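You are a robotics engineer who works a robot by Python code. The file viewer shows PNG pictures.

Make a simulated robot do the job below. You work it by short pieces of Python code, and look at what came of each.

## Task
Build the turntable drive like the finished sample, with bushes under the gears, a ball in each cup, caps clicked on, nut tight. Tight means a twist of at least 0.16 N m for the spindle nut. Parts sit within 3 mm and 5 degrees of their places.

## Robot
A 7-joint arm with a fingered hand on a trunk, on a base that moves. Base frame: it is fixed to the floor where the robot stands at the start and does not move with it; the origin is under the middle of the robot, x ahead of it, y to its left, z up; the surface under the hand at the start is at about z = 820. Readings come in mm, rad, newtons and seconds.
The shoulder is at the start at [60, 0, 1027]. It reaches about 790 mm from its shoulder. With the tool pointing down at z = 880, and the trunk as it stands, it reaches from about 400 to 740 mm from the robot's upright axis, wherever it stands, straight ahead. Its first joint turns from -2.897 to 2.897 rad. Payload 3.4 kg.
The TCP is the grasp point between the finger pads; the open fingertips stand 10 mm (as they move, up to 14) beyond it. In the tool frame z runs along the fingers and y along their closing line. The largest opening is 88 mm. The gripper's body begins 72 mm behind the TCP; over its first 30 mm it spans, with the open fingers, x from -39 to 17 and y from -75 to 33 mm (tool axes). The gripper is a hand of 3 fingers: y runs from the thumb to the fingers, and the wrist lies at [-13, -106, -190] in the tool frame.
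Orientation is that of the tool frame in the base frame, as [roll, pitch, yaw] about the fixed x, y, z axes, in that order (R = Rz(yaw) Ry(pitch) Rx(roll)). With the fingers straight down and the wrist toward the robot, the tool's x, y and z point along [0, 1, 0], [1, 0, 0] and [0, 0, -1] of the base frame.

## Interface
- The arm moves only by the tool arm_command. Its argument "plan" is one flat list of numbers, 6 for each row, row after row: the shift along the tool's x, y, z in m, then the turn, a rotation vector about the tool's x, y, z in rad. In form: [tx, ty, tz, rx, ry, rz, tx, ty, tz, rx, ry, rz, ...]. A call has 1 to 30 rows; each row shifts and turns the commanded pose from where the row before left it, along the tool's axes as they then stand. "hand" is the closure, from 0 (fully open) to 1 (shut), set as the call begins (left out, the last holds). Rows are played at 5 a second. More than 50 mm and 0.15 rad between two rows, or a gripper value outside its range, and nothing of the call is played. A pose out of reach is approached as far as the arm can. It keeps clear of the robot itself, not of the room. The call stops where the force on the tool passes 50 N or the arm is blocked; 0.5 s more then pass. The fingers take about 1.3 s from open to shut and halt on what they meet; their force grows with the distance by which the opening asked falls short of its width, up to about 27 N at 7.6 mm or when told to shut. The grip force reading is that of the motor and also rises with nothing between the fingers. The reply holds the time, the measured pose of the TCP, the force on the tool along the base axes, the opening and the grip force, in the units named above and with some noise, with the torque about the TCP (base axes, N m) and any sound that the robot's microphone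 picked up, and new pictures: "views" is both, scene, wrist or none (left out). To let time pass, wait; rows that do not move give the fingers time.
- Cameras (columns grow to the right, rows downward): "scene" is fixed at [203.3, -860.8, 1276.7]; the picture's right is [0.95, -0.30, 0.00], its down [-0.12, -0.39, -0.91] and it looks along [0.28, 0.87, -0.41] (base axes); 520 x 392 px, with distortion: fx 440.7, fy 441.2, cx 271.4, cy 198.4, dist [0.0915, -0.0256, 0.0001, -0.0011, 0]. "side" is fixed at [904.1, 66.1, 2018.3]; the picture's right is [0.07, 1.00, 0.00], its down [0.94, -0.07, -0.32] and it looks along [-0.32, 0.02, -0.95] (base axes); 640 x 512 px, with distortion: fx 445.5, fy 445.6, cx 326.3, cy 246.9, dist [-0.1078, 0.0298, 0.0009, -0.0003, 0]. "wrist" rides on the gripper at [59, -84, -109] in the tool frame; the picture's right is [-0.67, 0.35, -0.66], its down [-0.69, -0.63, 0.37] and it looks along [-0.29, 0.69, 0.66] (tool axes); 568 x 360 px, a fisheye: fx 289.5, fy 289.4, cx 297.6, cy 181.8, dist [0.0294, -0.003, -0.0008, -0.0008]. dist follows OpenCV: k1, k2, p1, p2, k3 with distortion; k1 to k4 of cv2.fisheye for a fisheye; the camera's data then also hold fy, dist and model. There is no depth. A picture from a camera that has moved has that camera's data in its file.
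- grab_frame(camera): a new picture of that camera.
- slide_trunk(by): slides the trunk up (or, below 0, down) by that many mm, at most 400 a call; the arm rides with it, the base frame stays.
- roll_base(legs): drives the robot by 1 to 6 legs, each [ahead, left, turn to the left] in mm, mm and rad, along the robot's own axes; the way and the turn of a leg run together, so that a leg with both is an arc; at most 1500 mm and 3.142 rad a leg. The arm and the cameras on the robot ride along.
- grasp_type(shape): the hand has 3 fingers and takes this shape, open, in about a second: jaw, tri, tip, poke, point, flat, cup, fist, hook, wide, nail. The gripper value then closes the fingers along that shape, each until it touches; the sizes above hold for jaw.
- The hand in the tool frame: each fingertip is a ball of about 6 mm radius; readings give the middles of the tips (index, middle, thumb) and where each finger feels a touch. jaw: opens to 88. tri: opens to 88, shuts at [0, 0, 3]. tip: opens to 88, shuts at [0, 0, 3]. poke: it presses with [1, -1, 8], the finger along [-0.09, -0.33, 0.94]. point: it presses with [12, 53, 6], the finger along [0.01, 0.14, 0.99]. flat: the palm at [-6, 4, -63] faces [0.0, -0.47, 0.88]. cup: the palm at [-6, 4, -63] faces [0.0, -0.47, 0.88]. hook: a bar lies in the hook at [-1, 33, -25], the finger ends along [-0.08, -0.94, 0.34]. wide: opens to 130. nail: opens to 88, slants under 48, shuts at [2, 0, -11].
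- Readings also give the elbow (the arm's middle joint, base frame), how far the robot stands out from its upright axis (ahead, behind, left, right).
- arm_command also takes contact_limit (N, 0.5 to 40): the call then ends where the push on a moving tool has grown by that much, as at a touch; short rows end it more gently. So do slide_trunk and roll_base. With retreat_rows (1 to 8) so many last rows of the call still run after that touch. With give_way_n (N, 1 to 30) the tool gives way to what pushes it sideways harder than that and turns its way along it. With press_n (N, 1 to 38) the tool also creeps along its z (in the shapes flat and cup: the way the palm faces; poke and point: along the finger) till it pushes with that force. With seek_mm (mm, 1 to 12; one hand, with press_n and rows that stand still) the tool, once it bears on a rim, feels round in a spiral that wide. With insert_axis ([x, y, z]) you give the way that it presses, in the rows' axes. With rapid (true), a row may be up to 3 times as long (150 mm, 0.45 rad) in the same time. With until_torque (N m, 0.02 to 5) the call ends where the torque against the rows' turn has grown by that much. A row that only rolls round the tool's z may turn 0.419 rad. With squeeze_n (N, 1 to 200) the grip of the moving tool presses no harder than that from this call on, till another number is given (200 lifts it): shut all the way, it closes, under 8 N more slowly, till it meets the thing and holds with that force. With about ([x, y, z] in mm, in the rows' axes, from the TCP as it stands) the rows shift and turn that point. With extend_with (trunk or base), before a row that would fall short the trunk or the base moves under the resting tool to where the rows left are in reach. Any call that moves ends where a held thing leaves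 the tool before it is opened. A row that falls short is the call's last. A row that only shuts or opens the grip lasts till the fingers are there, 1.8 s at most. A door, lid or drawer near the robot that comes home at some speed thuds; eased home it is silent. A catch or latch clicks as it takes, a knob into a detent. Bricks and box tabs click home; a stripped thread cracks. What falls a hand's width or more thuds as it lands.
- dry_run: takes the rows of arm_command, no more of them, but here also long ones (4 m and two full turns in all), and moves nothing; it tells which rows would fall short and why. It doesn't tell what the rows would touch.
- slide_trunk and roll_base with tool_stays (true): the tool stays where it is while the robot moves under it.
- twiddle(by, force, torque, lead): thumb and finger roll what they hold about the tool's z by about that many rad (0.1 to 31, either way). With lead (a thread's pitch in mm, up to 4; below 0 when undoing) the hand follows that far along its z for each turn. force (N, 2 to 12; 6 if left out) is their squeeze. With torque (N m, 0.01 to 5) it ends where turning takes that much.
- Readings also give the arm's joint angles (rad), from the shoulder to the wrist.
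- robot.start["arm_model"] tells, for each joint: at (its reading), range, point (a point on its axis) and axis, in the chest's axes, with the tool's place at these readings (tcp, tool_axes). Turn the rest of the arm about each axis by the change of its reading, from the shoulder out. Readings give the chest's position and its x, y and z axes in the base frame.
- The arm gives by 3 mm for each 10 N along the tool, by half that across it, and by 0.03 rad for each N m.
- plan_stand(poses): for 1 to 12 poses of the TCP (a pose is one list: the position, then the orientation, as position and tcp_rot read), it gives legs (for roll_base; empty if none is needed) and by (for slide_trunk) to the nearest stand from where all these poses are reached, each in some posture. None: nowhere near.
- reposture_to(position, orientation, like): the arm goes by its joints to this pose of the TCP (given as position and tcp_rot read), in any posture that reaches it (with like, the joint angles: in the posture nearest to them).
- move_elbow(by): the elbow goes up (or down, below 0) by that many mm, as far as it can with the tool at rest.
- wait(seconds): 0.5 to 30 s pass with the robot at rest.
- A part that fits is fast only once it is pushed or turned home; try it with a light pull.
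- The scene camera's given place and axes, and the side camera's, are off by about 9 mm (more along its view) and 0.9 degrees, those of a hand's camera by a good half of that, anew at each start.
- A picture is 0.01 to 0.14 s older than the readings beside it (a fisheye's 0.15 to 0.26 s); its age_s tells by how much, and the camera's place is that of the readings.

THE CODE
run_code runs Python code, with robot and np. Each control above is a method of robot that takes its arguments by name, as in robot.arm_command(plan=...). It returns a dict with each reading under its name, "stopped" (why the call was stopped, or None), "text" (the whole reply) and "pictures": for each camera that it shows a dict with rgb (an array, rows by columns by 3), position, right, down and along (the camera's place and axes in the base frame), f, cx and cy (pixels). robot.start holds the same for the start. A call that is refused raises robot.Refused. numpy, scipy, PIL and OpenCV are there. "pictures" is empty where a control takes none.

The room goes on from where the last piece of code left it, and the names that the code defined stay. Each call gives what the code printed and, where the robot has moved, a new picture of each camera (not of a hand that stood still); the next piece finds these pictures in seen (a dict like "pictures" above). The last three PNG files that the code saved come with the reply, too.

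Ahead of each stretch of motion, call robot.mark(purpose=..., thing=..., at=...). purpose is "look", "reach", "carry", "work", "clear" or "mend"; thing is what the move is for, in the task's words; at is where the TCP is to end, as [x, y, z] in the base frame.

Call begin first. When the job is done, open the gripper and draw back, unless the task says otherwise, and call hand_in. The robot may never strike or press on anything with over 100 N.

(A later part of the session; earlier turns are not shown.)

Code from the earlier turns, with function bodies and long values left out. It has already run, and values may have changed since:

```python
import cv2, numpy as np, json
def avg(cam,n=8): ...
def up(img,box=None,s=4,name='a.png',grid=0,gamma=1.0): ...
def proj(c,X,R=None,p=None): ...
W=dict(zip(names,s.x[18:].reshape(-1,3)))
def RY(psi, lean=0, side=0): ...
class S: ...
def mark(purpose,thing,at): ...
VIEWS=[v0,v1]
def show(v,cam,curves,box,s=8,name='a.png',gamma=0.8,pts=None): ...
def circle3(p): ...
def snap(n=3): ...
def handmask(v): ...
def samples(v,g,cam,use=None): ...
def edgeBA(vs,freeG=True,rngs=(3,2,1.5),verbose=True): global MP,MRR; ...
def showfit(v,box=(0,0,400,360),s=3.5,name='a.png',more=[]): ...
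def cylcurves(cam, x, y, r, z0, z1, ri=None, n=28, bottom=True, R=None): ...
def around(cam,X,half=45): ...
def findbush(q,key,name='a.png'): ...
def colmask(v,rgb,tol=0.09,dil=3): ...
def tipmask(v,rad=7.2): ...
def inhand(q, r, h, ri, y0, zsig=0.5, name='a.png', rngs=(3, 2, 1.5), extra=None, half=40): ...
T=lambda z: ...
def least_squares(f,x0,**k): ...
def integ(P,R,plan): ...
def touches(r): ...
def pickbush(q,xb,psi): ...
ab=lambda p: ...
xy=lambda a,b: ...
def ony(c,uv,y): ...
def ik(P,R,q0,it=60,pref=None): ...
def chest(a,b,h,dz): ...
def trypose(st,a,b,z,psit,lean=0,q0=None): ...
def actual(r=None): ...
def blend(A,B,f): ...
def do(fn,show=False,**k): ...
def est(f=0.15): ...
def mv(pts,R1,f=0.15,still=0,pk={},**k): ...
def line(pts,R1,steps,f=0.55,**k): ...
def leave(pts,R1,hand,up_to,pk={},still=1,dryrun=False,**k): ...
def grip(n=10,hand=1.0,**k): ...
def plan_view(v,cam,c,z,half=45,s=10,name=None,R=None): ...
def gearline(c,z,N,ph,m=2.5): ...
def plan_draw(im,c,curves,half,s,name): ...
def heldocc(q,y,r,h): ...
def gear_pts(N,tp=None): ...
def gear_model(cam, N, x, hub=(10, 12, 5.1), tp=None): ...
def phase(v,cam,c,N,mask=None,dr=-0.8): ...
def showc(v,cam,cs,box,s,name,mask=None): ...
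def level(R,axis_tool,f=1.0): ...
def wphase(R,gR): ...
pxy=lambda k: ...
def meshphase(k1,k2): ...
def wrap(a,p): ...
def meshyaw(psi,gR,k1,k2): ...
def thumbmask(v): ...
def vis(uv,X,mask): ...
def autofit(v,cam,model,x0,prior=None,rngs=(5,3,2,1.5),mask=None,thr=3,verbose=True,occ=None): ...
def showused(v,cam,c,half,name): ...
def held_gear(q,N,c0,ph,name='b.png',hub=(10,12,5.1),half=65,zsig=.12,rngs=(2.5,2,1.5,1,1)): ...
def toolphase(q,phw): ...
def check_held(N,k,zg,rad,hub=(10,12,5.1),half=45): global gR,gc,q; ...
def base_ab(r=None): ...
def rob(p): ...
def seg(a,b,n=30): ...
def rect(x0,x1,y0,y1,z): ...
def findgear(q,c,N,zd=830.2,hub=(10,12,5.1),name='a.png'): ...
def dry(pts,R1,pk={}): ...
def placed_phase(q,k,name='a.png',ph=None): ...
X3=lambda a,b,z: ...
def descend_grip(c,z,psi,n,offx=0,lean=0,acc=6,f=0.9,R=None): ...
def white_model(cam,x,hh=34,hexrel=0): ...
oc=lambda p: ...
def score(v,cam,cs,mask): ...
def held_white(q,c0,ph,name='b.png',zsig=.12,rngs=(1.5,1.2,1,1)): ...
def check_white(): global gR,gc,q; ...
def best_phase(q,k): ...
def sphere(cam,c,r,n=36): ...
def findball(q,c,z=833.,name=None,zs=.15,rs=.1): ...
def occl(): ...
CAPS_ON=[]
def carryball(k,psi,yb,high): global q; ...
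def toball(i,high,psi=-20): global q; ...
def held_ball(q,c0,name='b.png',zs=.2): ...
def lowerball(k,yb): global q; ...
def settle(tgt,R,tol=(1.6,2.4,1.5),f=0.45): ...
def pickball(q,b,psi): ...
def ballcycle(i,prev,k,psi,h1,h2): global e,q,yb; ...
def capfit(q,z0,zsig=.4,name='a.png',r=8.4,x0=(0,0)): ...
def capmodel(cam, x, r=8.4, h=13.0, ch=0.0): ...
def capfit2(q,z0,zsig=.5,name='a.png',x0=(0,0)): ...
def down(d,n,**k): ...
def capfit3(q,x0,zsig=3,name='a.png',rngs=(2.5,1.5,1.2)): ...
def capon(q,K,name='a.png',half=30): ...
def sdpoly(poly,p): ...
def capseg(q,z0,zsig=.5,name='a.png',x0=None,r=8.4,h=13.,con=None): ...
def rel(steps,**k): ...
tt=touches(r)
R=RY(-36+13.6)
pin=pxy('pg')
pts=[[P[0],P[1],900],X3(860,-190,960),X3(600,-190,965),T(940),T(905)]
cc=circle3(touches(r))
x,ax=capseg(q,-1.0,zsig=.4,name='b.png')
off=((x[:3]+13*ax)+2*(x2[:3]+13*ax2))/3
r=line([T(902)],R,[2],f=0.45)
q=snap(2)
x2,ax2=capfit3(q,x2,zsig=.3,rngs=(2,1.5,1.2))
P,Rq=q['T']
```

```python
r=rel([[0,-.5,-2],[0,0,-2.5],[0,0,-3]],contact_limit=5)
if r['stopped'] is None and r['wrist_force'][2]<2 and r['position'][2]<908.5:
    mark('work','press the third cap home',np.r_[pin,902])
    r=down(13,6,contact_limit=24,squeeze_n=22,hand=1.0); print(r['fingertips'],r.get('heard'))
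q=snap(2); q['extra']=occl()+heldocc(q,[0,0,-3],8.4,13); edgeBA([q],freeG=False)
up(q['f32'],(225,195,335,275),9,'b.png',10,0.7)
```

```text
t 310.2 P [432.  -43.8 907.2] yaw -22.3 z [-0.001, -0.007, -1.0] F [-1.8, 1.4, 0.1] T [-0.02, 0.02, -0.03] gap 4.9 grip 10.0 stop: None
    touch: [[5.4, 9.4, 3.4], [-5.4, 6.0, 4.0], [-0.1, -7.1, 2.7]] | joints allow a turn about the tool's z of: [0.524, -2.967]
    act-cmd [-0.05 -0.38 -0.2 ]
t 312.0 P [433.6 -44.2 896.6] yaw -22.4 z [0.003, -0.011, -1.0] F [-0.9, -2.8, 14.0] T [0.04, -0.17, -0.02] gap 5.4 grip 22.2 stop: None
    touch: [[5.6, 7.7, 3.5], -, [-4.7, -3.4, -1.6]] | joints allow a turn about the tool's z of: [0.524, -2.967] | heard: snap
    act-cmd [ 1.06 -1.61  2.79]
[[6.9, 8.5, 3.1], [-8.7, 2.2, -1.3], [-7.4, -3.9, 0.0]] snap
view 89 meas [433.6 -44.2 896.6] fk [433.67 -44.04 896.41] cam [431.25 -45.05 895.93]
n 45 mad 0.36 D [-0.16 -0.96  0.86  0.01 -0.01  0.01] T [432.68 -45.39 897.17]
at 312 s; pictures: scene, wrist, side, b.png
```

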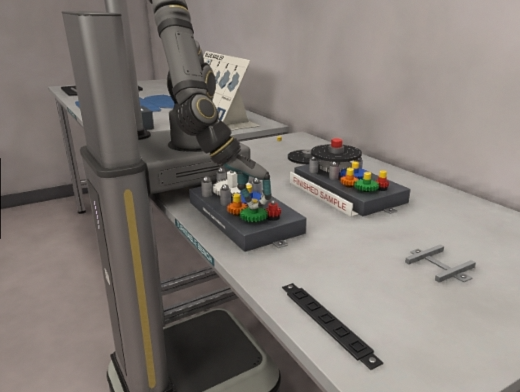

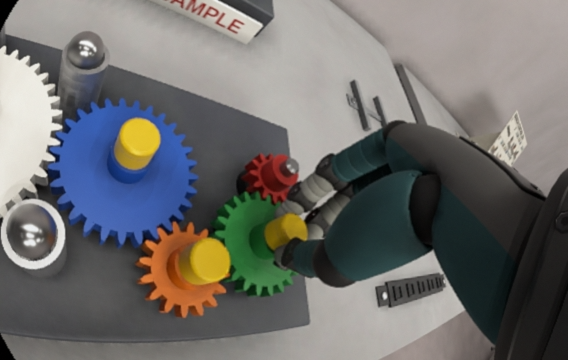

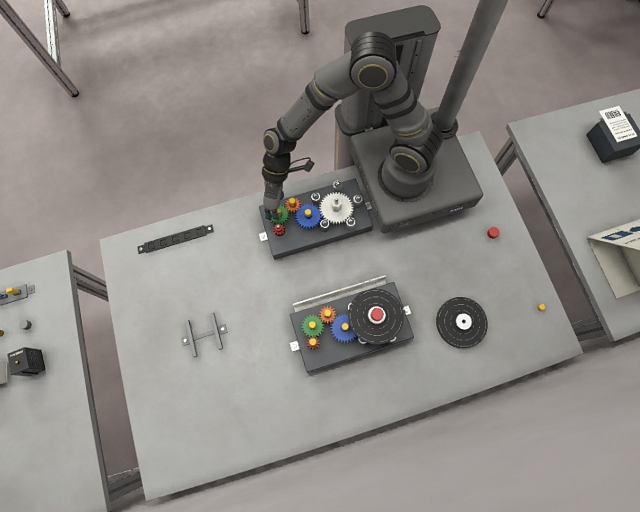

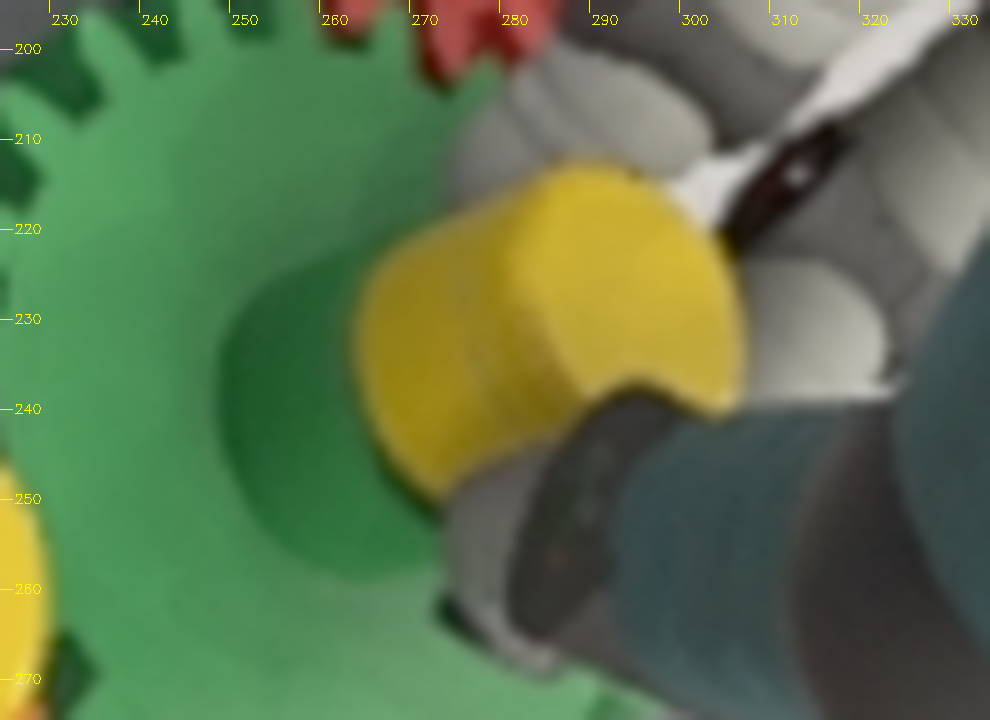

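```python
mark('work','light pull on the third cap',actual()[0]+[0,0,4])
r=down(-8.5,3); print(r['fingertips'])
q=snap(3); q['extra']=occl()+[(pin[0],pin[1],11,890,910)]; edgeBA([q],freeG=False); cam=q['cam']
m=lambda x:cylcurves(cam,pin[0]+x[1],pin[1]+x[2],8.4,x[0],x[0]+13,n=40)
z=autofit(q,cam,m,[892.5,0,0],prior=lambda x:[x[1]/.15,x[2]/.15],mask=thumbmask(q),rngs=(3,2,1.5)); show(q,cam,m(z),around(cam,np.r_[pin,897],30),12,'a.png')
st=chest(374.5,211,13.8,70)
for ps in (-36,-20,0,15,30):
    qq,e,el,d=trypose(st,865,471,831.5,ps); print(ps,'err %.1f'%e,'d %.0f'%d,qq)
```

```text
t 313.1 P [432.6 -46.4 899.9] yaw -22.5 z [0.0, -0.007, -1.0] F [5.5, -12.0, -4.8] T [0.02, -0.01, -0.01] gap 3.2 grip 22.1 stop: None
    touch: [[2.9, 4.8, 5.8], -, -] | joints allow a turn about the tool's z of: [0.524, -2.967]
    act-cmd [ 1.13 -4.03 -2.11]
[[1.7, 5.0, 2.0], [-10.0, 6.1, 3.0], [-4.7, 3.9, -2.1]]
view 90 meas [432.6 -46.4 899.9] fk [434.8  -46.67 900.33] cam [432.59 -47.47 898.24]
n 77 mad 0.16 D [ 0.47  0.23 -0.68 -0.02  0.    0.06] T [433.8  -46.62 898.81]
autofit [892.14  -0.05   0.08] n 47 mad 0.19
-36 err 0.0 d 465 [-0.78  0.91 -0.05  1.5  -0.88  0.81  2.04]
-20 err 0.0 d 439 [-0.8   0.84 -0.1   1.65 -1.02  0.58  1.95]
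0 err 0.0 d 415 [-1.07  0.85 -0.51  1.78 -0.62  0.13  1.42]
15 err 0.0 d 405 [-0.92  0.79 -0.39  1.83 -0.   -0.03  0.47]
30 err 0.0 d 404 [-0.51  0.74  0.01  1.83 -0.   -0.08 -0.01]
at 313 s; pictures: scene, wrist, side, a.png
```

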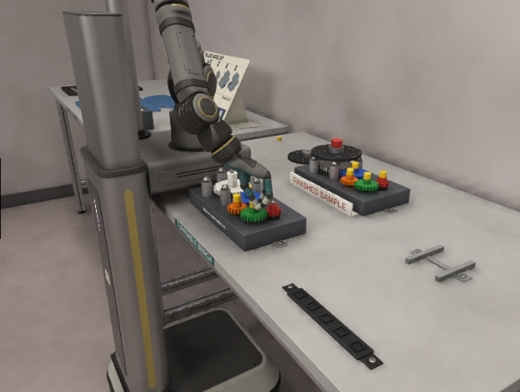

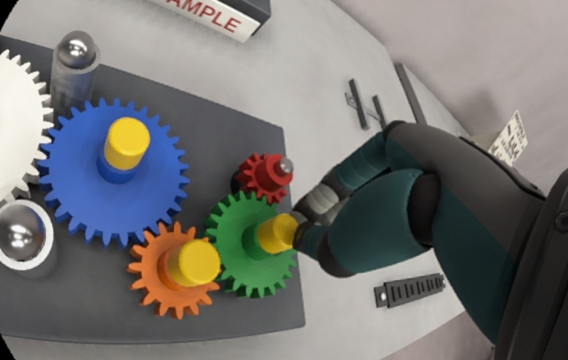

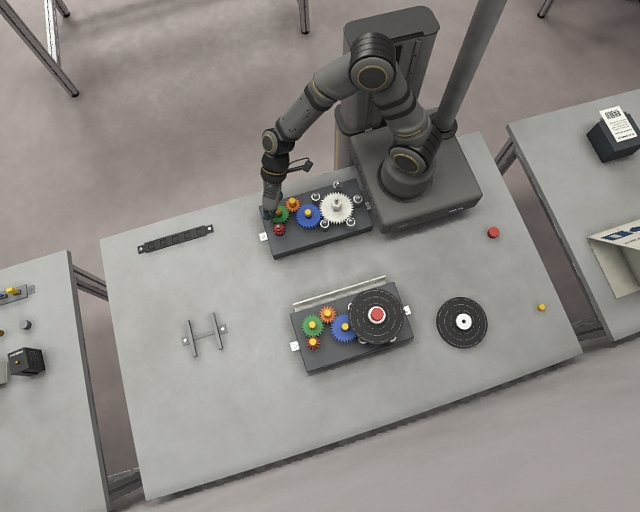

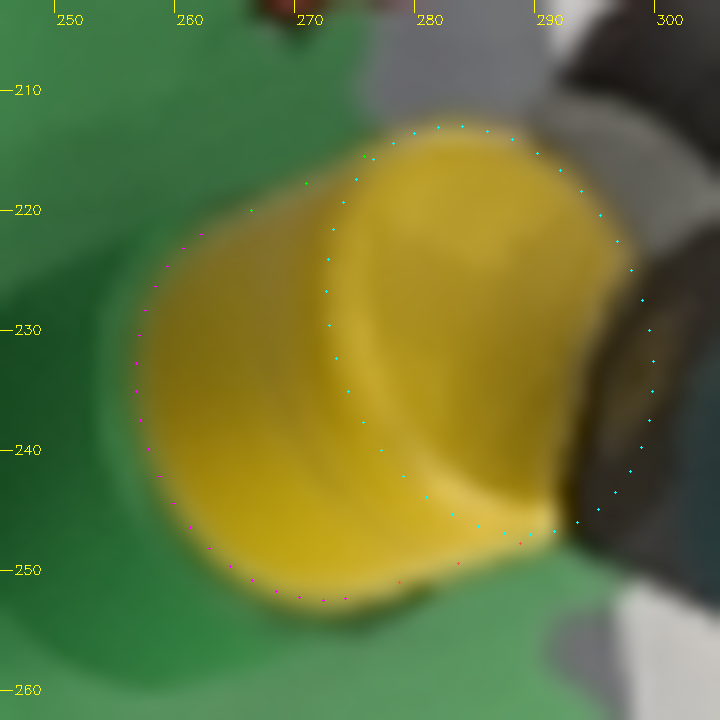

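```python
CAPS_ON.append('pg')
P=actual()[0]; mark('clear','third cap',P+[-2,-5,10])
r=do('arm_command',plan=[-0.008,0,-0.001,0,0,0, -0.001,0,-0.005,0,0,0, 0,0,-0.008,0,0,0],hand=0.6)
print(r['fingertips'])
K=W['K4']; R4=RY(-10+13.6); P=actual()[0]
pts4=[[P[0],P[1],960],X3(610,-130,990),X3(790,120,1000),X3(855,420,940),[K[0],K[1],885],[K[0],K[1],860]]
rr=dry(pts4,R4,pk=dict(acc=12,step=45,rad=90))
```

```text
t 314.5 P [426.8 -51.3 915.5] yaw -22.5 z [0.0, -0.007, -1.0] F [-1.1, 0.1, -0.2] T [0.04, 0.0, 0.02] gap 35.6 grip 0.1 stop: None
    joints allow a turn about the tool's z of: [0.698, -2.793]
    act-cmd [-1.27 -0.24 -0.27]
[[4.7, 23.8, 3.7], [-10.2, 23.5, 2.4], [-0.2, -25.7, 2.1]]
25 every row is in reach
at 315 s; pictures: scene, wrist, side
```

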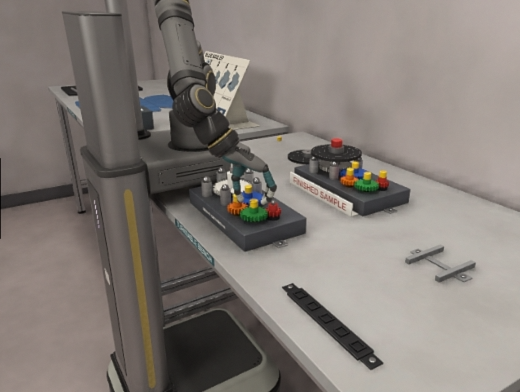

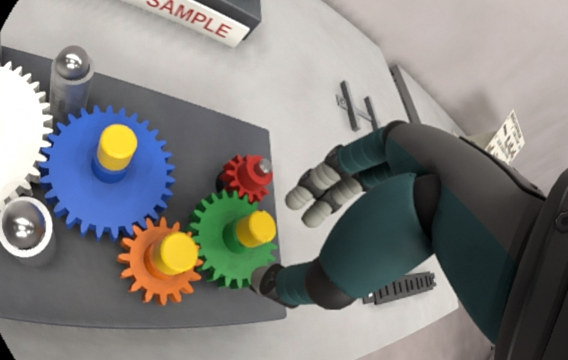

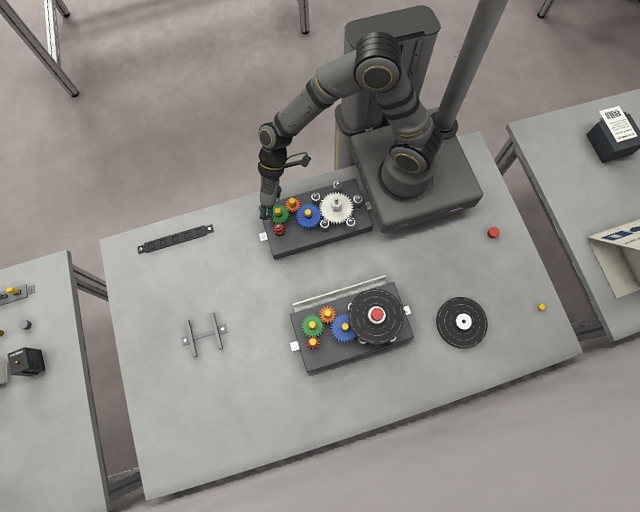

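```python
mark('reach','fourth cap',[K[0],K[1],831.5])
r=mv(pts4,R4,f=0.5,hand=0.58,pk=dict(acc=12,step=45,rad=90))
q=snap(3); P,Rq=q['T']; k4=capon(q,K); print(P,Rq.T@(np.r_[k4,831.6]-P))
```

```text
t 320.7 P [735.6 660.1 859.2] yaw 3.2 z [0.001, 0.0, -1.0] F [0.4, 0.7, -0.1] T [0.01, -0.01, 0.0] gap 37.2 grip 0.1 stop: None
    joints allow a turn about the tool's z of: [1.396, -0.175]
    act-cmd [ 4.82 -1.23 -2.86]
    n 25 aim [729.9 661.1 860. ] act-aim [ 5.22 -0.9  -1.31] q [1.62, -1.229, 1.977, 1.731, 1.122, 0.499, 0.22]
view 91 meas [735.6 660.1 859.2] fk [735.75 660.3  858.37] cam [734.99 659.29 857.87]
autofit [729.97 660.91] n 57 mad 0.23
[729.97 660.91] [864.91 470.74]
[735.45 659.9  858.48] [ 1.32 -5.41 26.88]
at 321 s; pictures: scene, wrist, side, a.png
```

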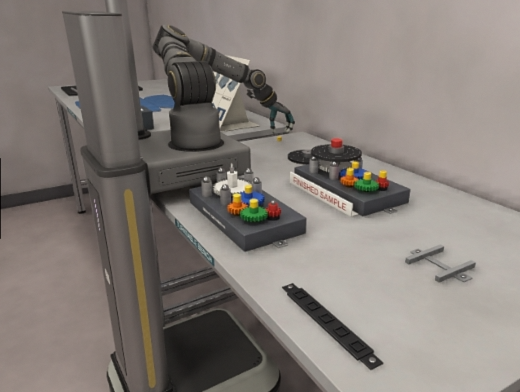

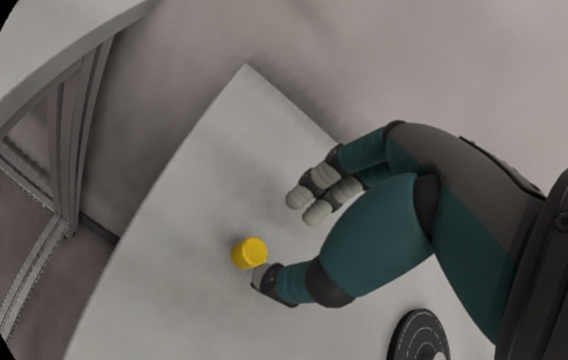

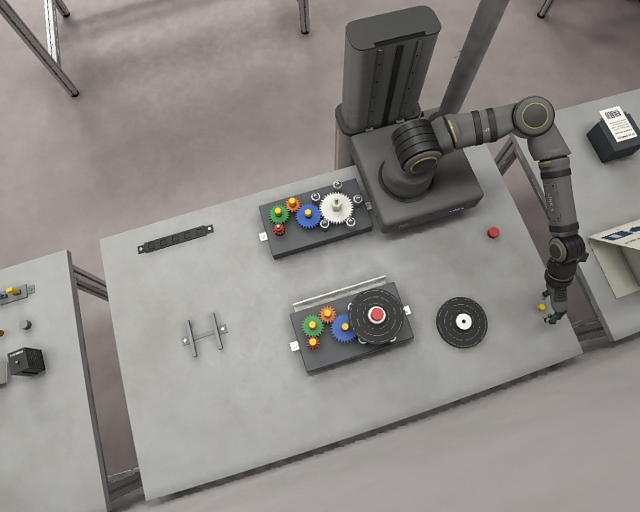

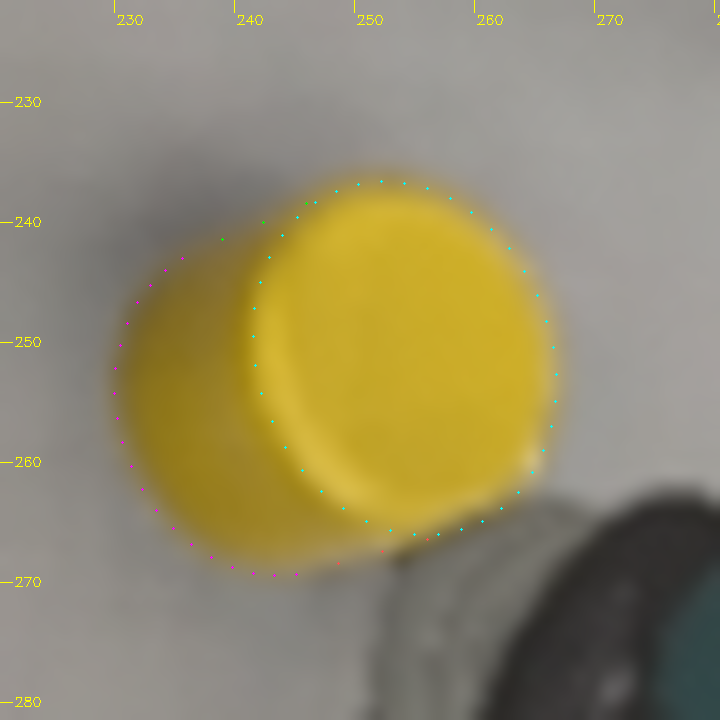

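```python
print(S.last['elbow'])
tgt=np.r_[k4,832.6]-R4@np.array([0.7,0,0])
rr=dry([tgt],R4,pk=dict(acc=6))
if 'every row' in rr['text']:
    mv([tgt],R4,f=0.6,pk=dict(acc=6))
    q=snap(3); P,Rq=q['T']; k4b=capon(q,k4); print(P,Rq.T@(np.r_[k4b,831.8]-P),S.last['elbow'])
```

```text
[356.6, 555.5, 1173.7]
4 every row is in reach
t 322.1 P [729.7 660.3 831.6] yaw 3.7 z [0.001, -0.003, -1.0] F [-0.2, 0.9, 0.8] T [-0.01, -0.05, 0.01] gap 37.2 grip 0.0 stop: None
    joints allow a turn about the tool's z of: [1.396, 0.0]
    act-cmd [ 1.98 -0.8  -3.24]
    n 4 aim [730.02 660.21 832.6 ] act-aim [-0.67  0.03 -1.66] q [1.634, -1.26, 2.042, 1.731, 1.162, 0.436, 0.206]
view 92 meas [729.7 660.3 831.6] fk [730.1  660.18 830.48] cam [728.43 658.76 830.56]
autofit [729.18 661.76] n 66 mad 0.15
[729.18 661.76] [864.34 471.75]
[729.41 659.75 830.88] [ 2.02 -0.1  -0.92] [356.8, 560.6, 1160.8]
at 322 s; pictures: scene, wrist, side, a.png
```

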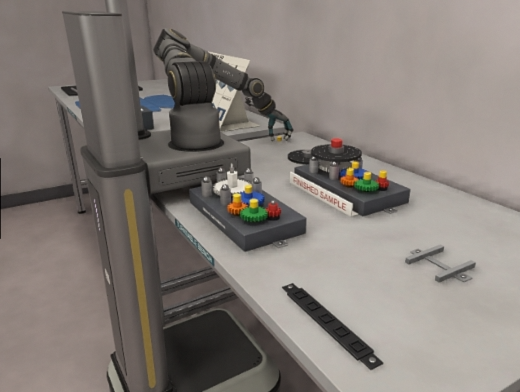

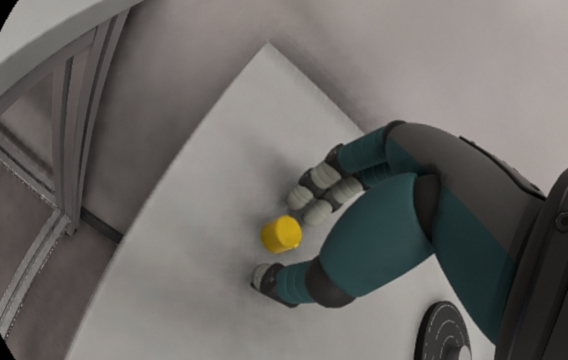

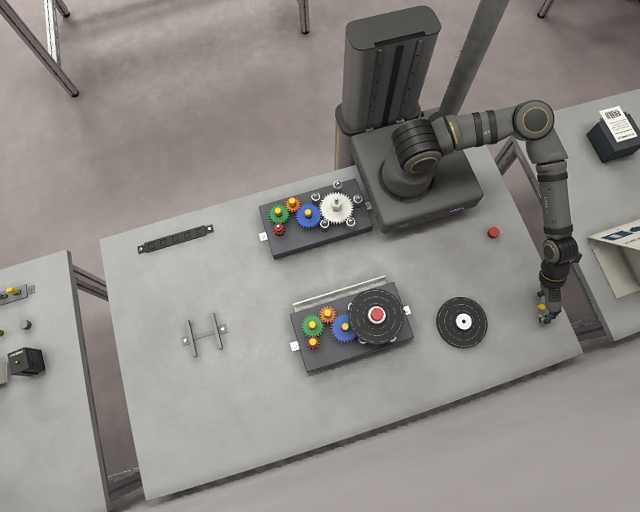

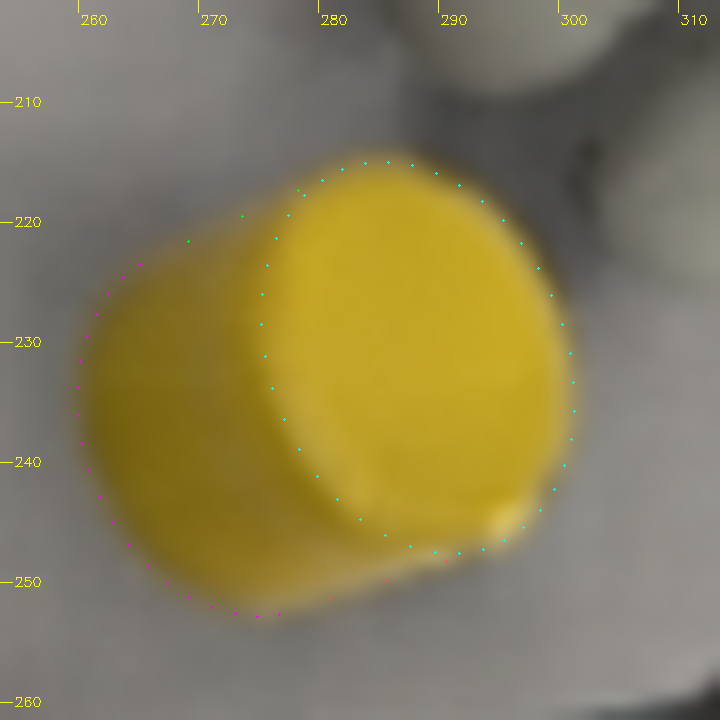

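```python
r=do('arm_command',plan=[0.0014,0,-0.0011,0,0,0]+[0.]*6*5,hand=1.0,squeeze_n=10)
if r['grip_force']<6: r=grip(10)
tt=touches(r); print(r['fingertips'],tt, circle3(tt) if len(tt)==3 else None)
q=snap(3); P,Rq=q['T']; print(P)
x,ax=capseg(q,P[2]-833.3,zsig=.4)
R=RY(-36+13.6); pin=pxy('pr'); off=np.array([0.5,0.8,13+x[2]]); 
pts=[[P[0],P[1],900],X3(850,400,970),X3(790,120,1005),X3(620,-130,990),T(945),T(904.5)]
rr=dry(pts,R,pk=dict(acc=12,step=45,rad=90)); print(rr['text'])
```

```text
t 323.8 P [729.  661.4 833.9] yaw 3.7 z [0.001, -0.003, -1.0] F [0.2, 0.9, -0.6] T [0.02, -0.04, 0.02] gap 10.1 grip 7.7 stop: None
    mean force: [0.05, 0.03, -0.07] | touch: [[3.6, 6.1, 3.9], [-6.1, 4.5, 2.6], [0.3, -9.1, 2.4]] | joints allow a turn about the tool's z of: [1.396, 0.0]
    act-cmd [ 1.02 -0.63 -1.89]
[[5.1, 9.2, 2.9], [-9.3, 8.2, 2.3], [-0.2, -13.5, 2.8]] [[3.6, 6.1, 3.9], [-6.1, 4.5, 2.6], [0.3, -9.1, 2.4]] (array([-0.21, -1.03]), np.float64(8.083802996045959))
view 93 meas [729.  661.4 833.9] fk [729.29 661.97 832.11] cam [727.23 660.72 832.59]
[728.51 661.37 832.87]
tilt deg [-4.73 -1.85] top [-0.83 -1.96 -0.47] | base top [726.6  660.41 833.34] bottom [727.69 660.04 820.39] axis [ 0.08 -0.03 -1.  ]
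25 every row is in reach
every row is in reach
fingertips at the last pose, as now bent (base frame): [[485.0, -40.0, 914.0], [479.0, -54.0, 914.0], [461.0, -36.0, 915.0]]
at 324 s; pictures: scene, wrist, side, a.png
```

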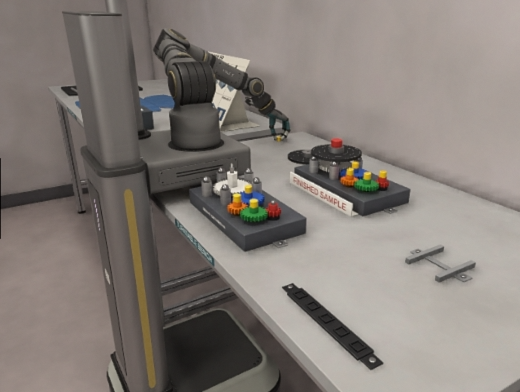

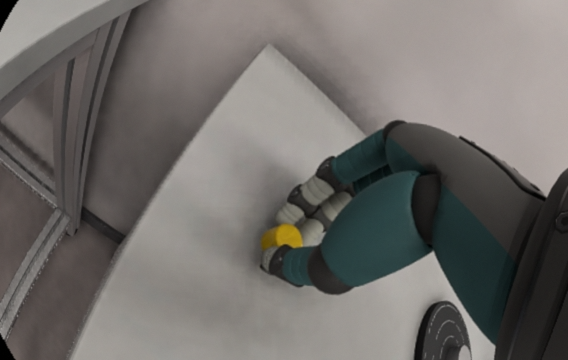

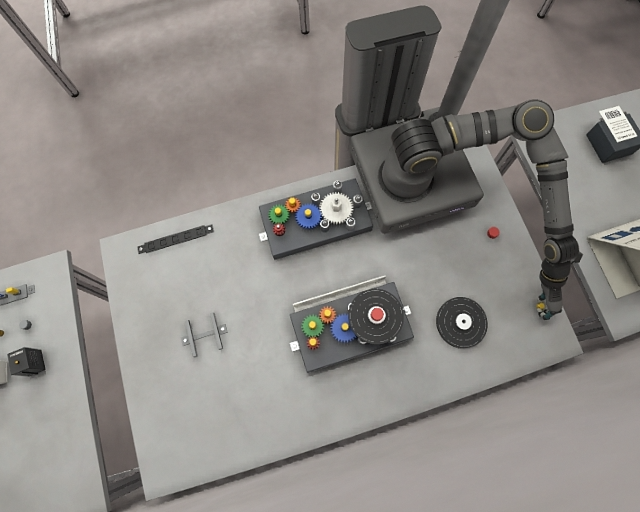

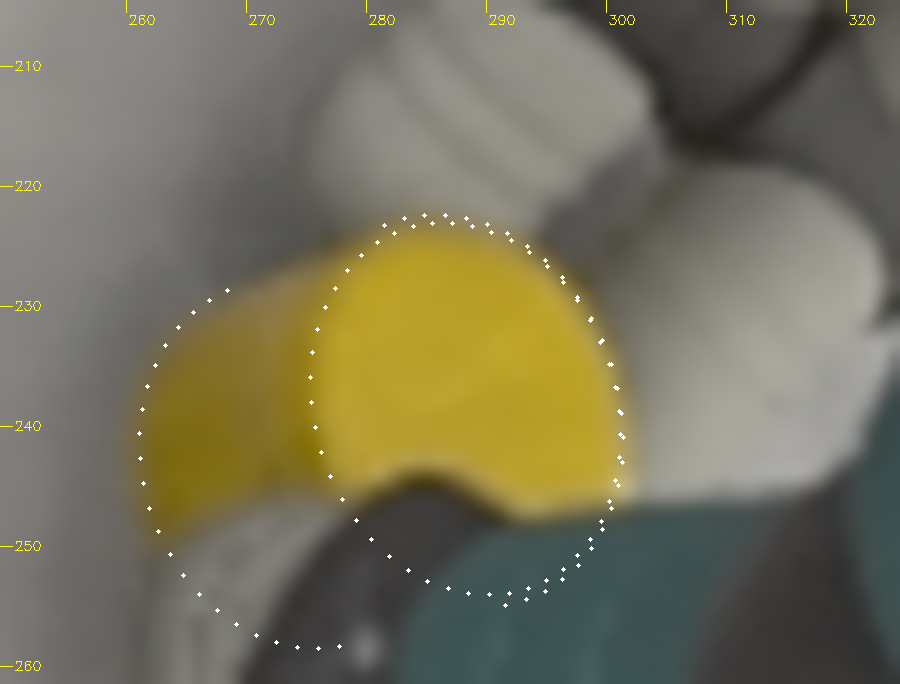

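```python
off=np.array([-1,-0.8,12.3])
pts=[[P[0],P[1],900],X3(850,400,970),X3(790,120,1005),X3(620,-130,990),T(945),T(905)]
mark('carry','fourth cap onto the red gear pin',T(892))
r=mv(pts,R,f=0.5,pk=dict(acc=12,step=45,rad=90),squeeze_n=8)
q=snap(3); q['extra']=occl()+heldocc(q,[0,0,-2],8.4,13); edgeBA([q],freeG=False)
cc=circle3(touches(r)); print(cc,r['fingertips'])
x,ax=capseg(q,-0.8,zsig=.4,name='b.png')
x2,ax2=capfit3(q,x,zsig=.4,rngs=(2,1.5,1.2)); print(pin)
```

```text
t 330.1 P [476.4 -41.1 916.9] yaw -22.2 z [0.001, -0.005, -1.0] F [0.1, 0.2, 0.7] T [-0.01, -0.05, -0.01] gap 9.6 grip 8.4 stop: None
    touch: [[3.6, 5.5, 3.5], [-6.9, 5.0, 3.0], [0.2, -9.5, 1.5]] | joints allow a turn about the tool's z of: [0.698, -2.967]
    act-cmd [-0.94 -0.92 -0.28]
    n 24 aim [476.34 -40.6  917.3 ] act-aim [-0.68 -0.82 -0.26] q [1.983, 0.3, 0.187, 2.215, 1.044, 0.632, -2.049]
view 94 meas [476.4 -41.1 916.9] fk [476.02 -41.74 917.38] cam [474.89 -42.49 915.14]
n 54 mad 0.36 D [-0.03  0.28  0.25 -0.02  0.03 -0.01] T [475.74 -41.5  916.72]
(array([-1.34, -1.27]), np.float64(8.377058363885133)) [[4.6, 9.3, 3.7], [-9.9, 7.7, 3.0], [0.2, -12.2, 1.8]]
tilt deg [ 2.22 -1.89] top [-1.81  0.19 -0.82] | base top [475.23 -43.25 917.55] bottom [474.6  -43.5  904.57] axis [-0.05 -0.02 -1.  ]
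autofit [-2.18 -0.27 -1.03  0.06  0.01] n 36 mad 0.42
tilt deg [3.53 0.73] top [-2.18 -0.27 -1.03] | base top [474.67 -43.41 917.76] bottom [473.99 -43.   904.79] axis [-0.05  0.03 -1.  ]
[475.22 -41.22]
at 330 s; pictures: scene, wrist, side, b.png, a.png
```

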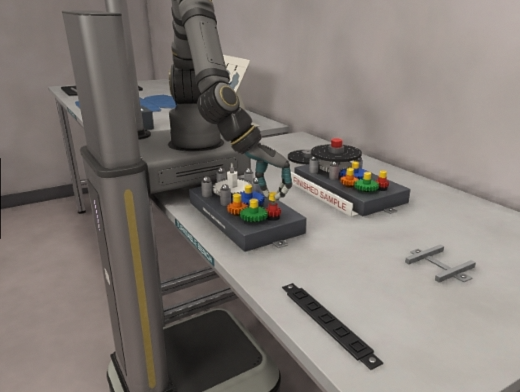

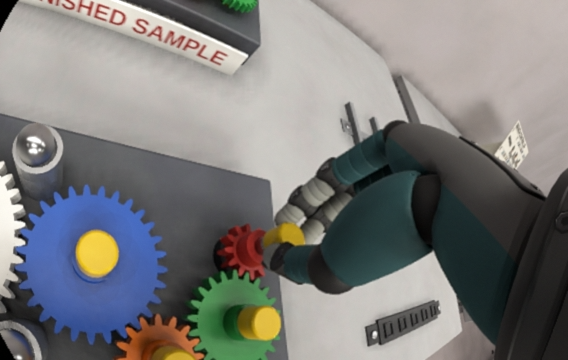

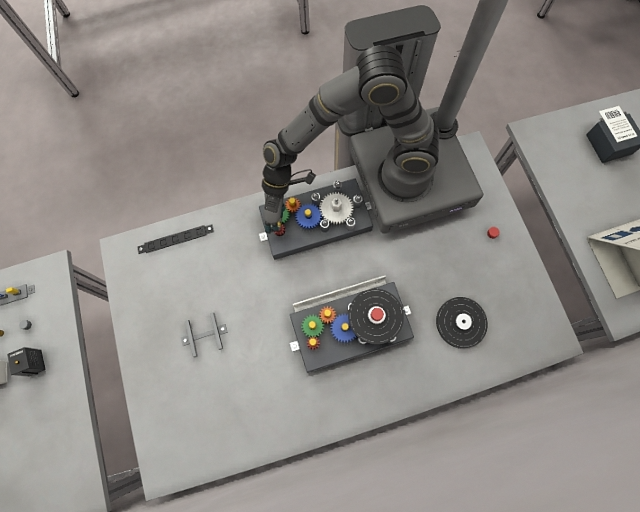

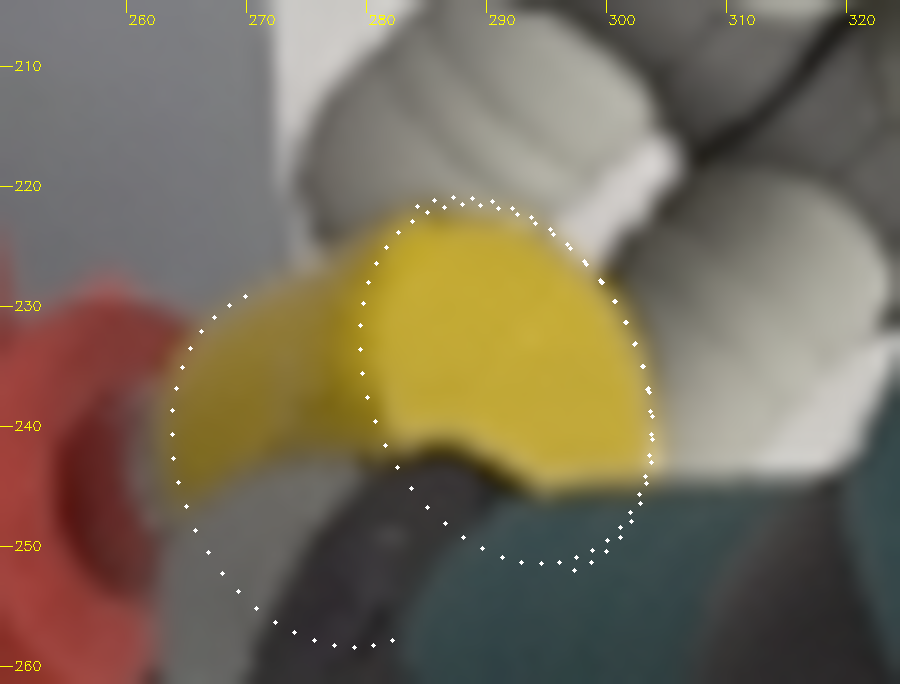

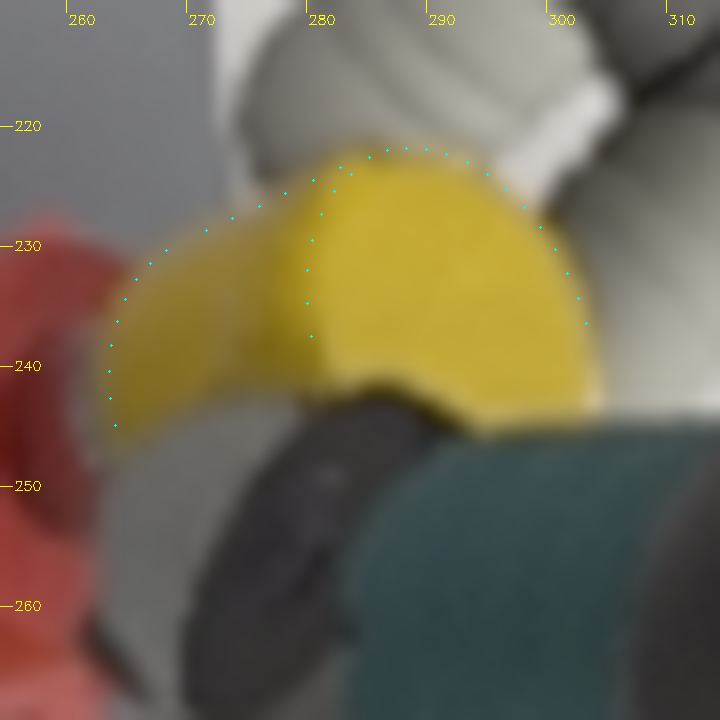

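```python
off=((x[:3]+13*ax)+2*(x2[:3]+13*ax2))/3; print(off)
r=line([T(902)],R,[2],f=0.45)
q=snap(3); q['extra']=occl()+heldocc(q,[0,0,-2],8.4,13); edgeBA([q],freeG=False); cam=q['cam']
x2,ax2=capfit3(q,x2,zsig=.3,rngs=(2,1.5,1.2)); P,Rq=q['T']; print(P+Rq@off,pin)
for k in ('pb','pg'):
    p=pxy(k); m=lambda x:cylcurves(cam,p[0]+x[0],p[1]+x[1],8.4,892.3,905.3,n=40)
    autofit(q,cam,m,[0,0],mask=thumbmask(q),rngs=(3,2,1.5))
show(q,cam,cylcurves(cam,pin[0],pin[1],10,879.7,891.7,n=40),around(cam,np.r_[pin,890],35),12,'b.png')
```

```text
[-2.09 -0.81 12.01]
t 331.0 P [477.5 -40.6 913.9] yaw -22.3 z [0.001, -0.005, -1.0] F [-0.2, -0.1, 0.7] T [-0.01, 0.01, -0.03] gap 9.6 grip 7.7 stop: None
    touch: [[2.1, 5.7, 3.0], [-6.3, 5.3, 3.3], [-0.2, -9.2, 1.9]] | joints allow a turn about the tool's z of: [0.524, -2.967]
    act-cmd [-0.48 -1.21 -0.1 ]
    aim [476.77 -39.6  914.01] act-aim [-0.15 -0.82  0.16]
view 95 meas [477.5 -40.6 913.9] fk [476.84 -40.23 914.64] cam [474.7  -40.47 912.69]
n 53 mad 0.35 D [ 0.34  0.83  0.2   0.01  0.03 -0.02] T [476.68 -39.61 913.95]
autofit [-2.03 -0.25 -1.16  0.07  0.01] n 37 mad 0.47
tilt deg [4.21 0.73] top [-2.03 -0.25 -1.16] | base top [475.68 -41.38 915.11] bottom [474.86 -40.91 902.15] axis [-0.06  0.04 -1.  ]
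[475.14 -41.27 901.94] [475.22 -41.22]
autofit [-0.38 -0.01] n 62 mad 0.18
autofit [-0.65 -0.  ] n 65 mad 0.23
at 331 s; pictures: scene, wrist, side, a.png, b.png
```

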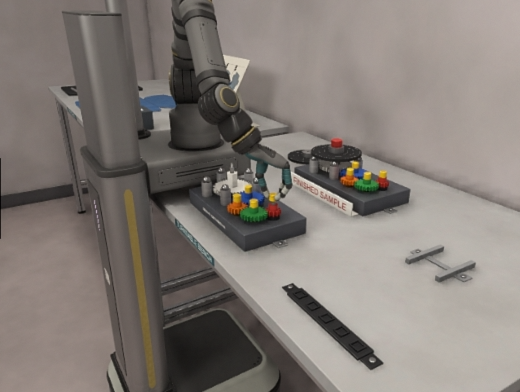

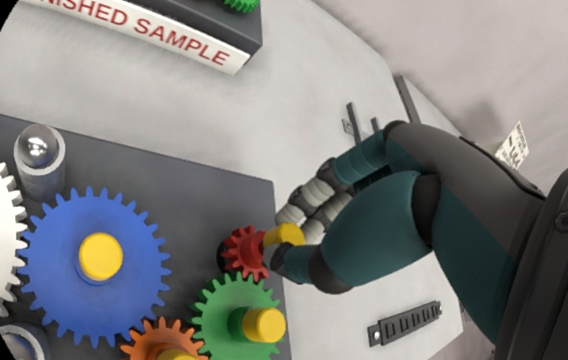

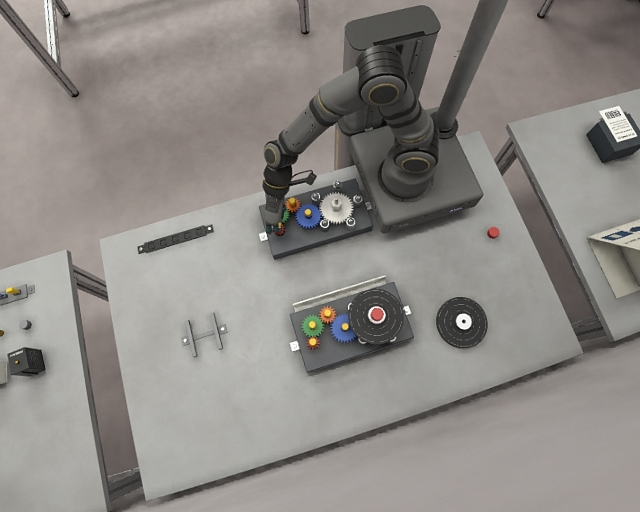

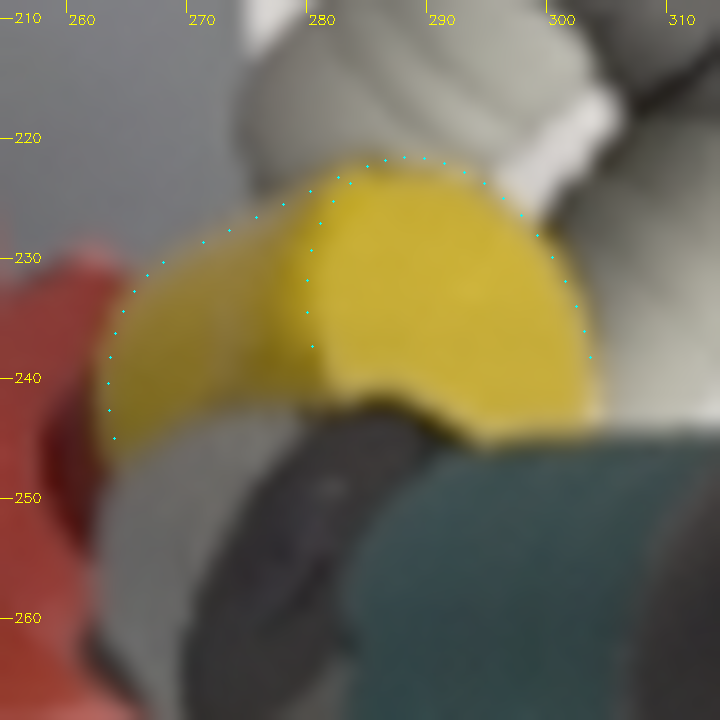

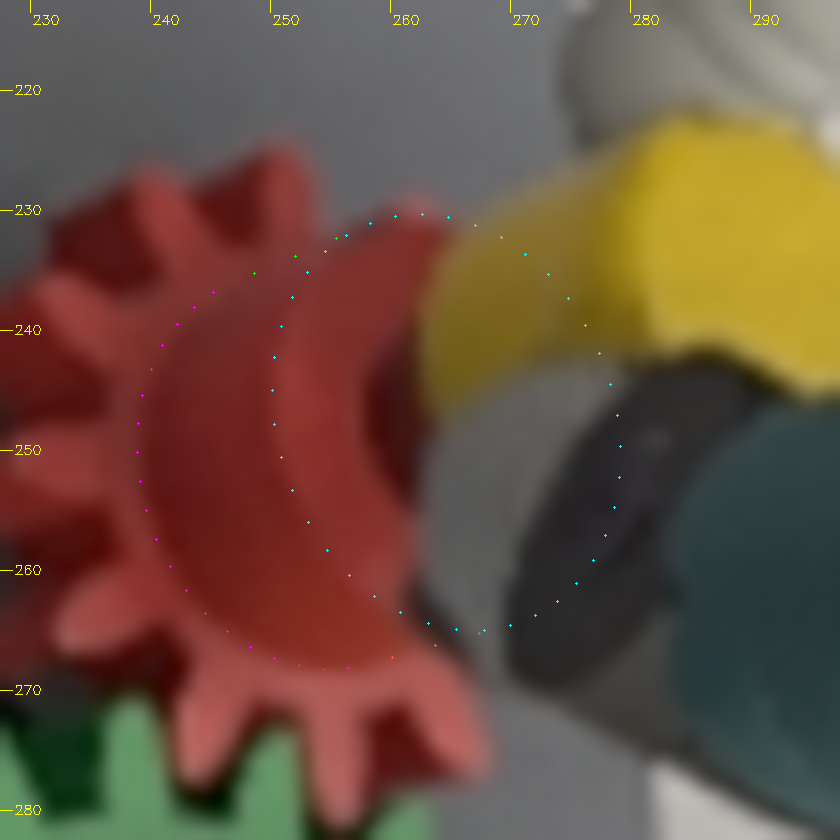

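```python
r=rel([[-.2,0,-2],[0,0,-2.5],[0,0,-3]],contact_limit=5)
if r['stopped'] is None and r['wrist_force'][2]<2 and r['position'][2]<908.5:
    mark('work','press the fourth cap home',np.r_[pin,902])
    r=rel([[-.1,-.25,-2.1]]*6,contact_limit=24,squeeze_n=22,hand=1.0); print(r['fingertips'],r.get('heard'))
q=snap(2); q['extra']=occl()+heldocc(q,[0,0,-3],8.4,13); edgeBA([q],freeG=False)
up(q['f32'],(225,195,335,275),9,'b.png',10,0.7)
```

```text
t 332.2 P [476.4 -38.4 908.3] yaw -22.3 z [0.003, -0.005, -1.0] F [-1.2, -1.0, 0.6] T [-0.01, 0.01, -0.02] gap 9.4 grip 5.4 stop: None
    touch: [[3.4, 5.9, 2.6], [-7.0, 6.1, 3.4], [-1.0, -8.5, 2.0]] | joints allow a turn about the tool's z of: [0.524, -2.967]
    act-cmd [-0.3   0.17  1.44]
t 334.1 P [476.7 -38.8 900.7] yaw -22.2 z [0.003, -0.007, -1.0] F [-1.8, 5.4, 14.5] T [-0.09, 0.01, 0.03] gap 6.8 grip 21.5 stop: None
    touch: [[6.3, 2.3, 0.6], [-7.3, 6.5, 3.9], [1.0, -8.7, 1.2]] | joints allow a turn about the tool's z of: [0.524, -2.967] | heard: snap
    act-cmd [0.71 0.95 6.77]
[[8.9, 2.4, 1.5], [-8.3, 7.5, 1.6], [3.3, -10.6, 2.4]] snap
view 96 meas [476.7 -38.8 900.7] fk [478.4  -40.71 901.37] cam [474.77 -39.75 897.63]
n 39 mad 0.21 D [ 0.64  0.51  0.08  0.02  0.04 -0.04] T [477.26 -39.24 899.98]
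at 334 s; pictures: scene, wrist, side, b.png
```

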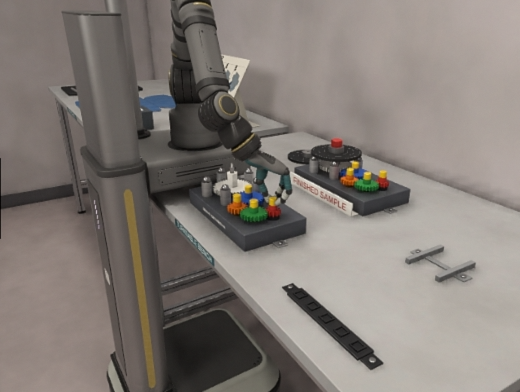

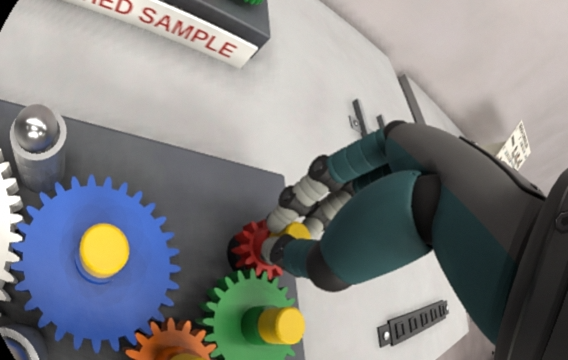

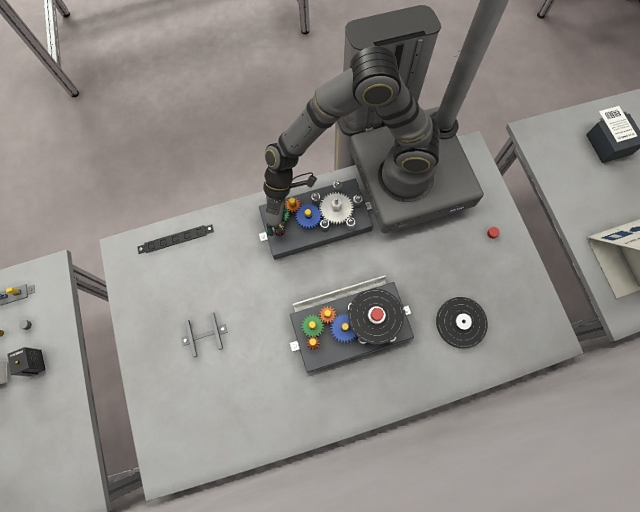

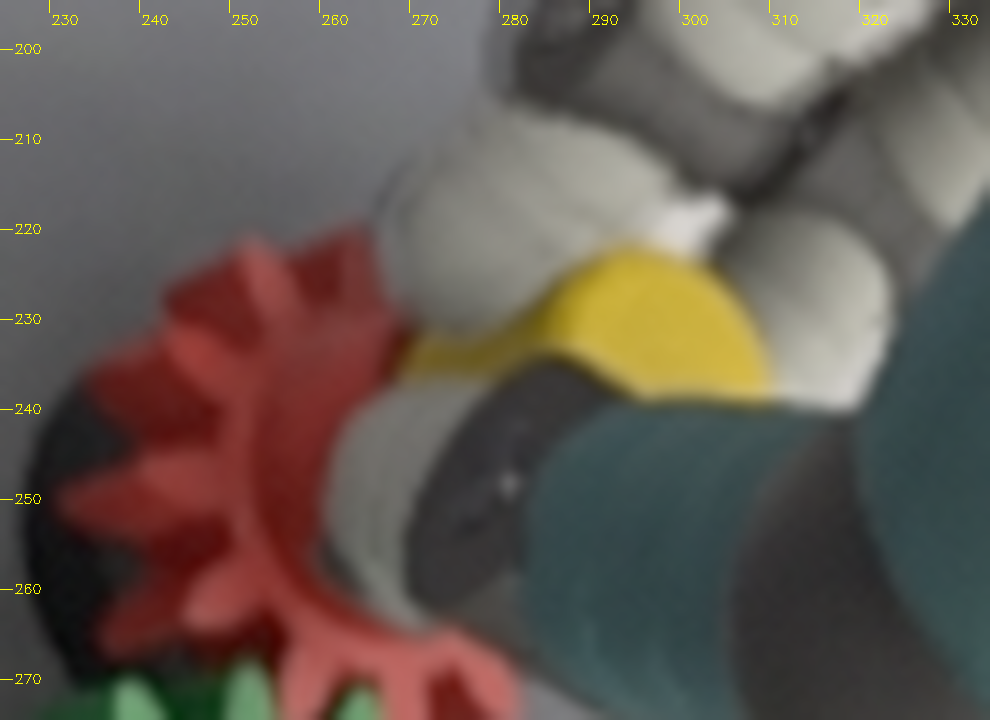

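```python
mark('work','light pull on the fourth cap',actual()[0]+[0,0,3])
r=rel([[.1,.3,3.4]]*3,squeeze_n=14); print(r['fingertips'])
def best_views(X,n=8):
    out=[]
    for i,v in enumerate(VIEWS):
        c=v['cam']; d=np.array(X)-np.array(c['position']); z=d@np.array(c['along'])/np.linalg.norm(d)
        if z<0.3: continue
        uv=proj(c,np.array(X,float))[0]
        if not(15<uv[0]<553 and 10<uv[1]<350): continue
        try: occ=handmask(v)[int(uv[1]),int(uv[0])]
        except Exception: occ=tipmask(v)[int(uv[1]),int(uv[0])]
        if occ: continue
        out.append((round(np.linalg.norm(d)),i,uv.round(),round(np.degrees(np.arcsin(-d[2]/np.linalg.norm(d))))))
    return sorted(out,key=lambda t:t[0])[:n]
print('loose',best_views([754,433.6,835],12)); print('sample',best_views([733.8,193.7,900],20))
s=avg('side',10); up(s['f32'],(335,275,505,360),8,'a.png',10,0.7)
```

```text
t 335.3 P [477.2 -37.9 903.8] yaw -22.2 z [0.002, 0.003, -1.0] F [0.6, 8.3, -7.9] T [0.02, -0.01, -0.01] gap 5.6 grip 13.8 stop: None
    touch: [[2.7, 2.9, 1.4], [-8.4, 6.9, 3.8], [0.5, -6.8, 0.9]] | joints allow a turn about the tool's z of: [0.524, -2.967] | heard: pop
    act-cmd [ 0.48  2.19 -1.22]
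[[6.3, 4.1, 3.2], [-10.5, 8.7, 2.6], [3.2, -10.3, 2.2]]
loose [(422, 24, array([67., 39.]), 43), (565, 37, array([334.,  39.]), 19), (567, 38, array([349.,  52.]), 18), (595, 36, array([320.,  71.]), 25), (673, 18, array([345.,  28.]), 14), (677, 17, array([337.,  33.]), 16), (681, 4, array([401.,  73.]), 12), (683, 16, array([338.,  35.]), 18), (698, 3, array([378.,  86.]), 17)]
sample [(307, 24, array([224., 138.]), 47), (352, 50, array([312.,  28.]), 20), (352, 51, array([317.,  24.]), 19), (415, 44, array([318.,  12.]), 17), (421, 32, array([316.,  19.]), 17), (423, 31, array([314.,  17.]), 19), (437, 13, array([332.,  74.]), 23), (489, 18, array([406.,  93.]), 11), (491, 17, array([393.,  99.]), 15), (496, 16, array([393., 100.]), 16)]
at 335 s; pictures: scene, wrist, side, a.png
```

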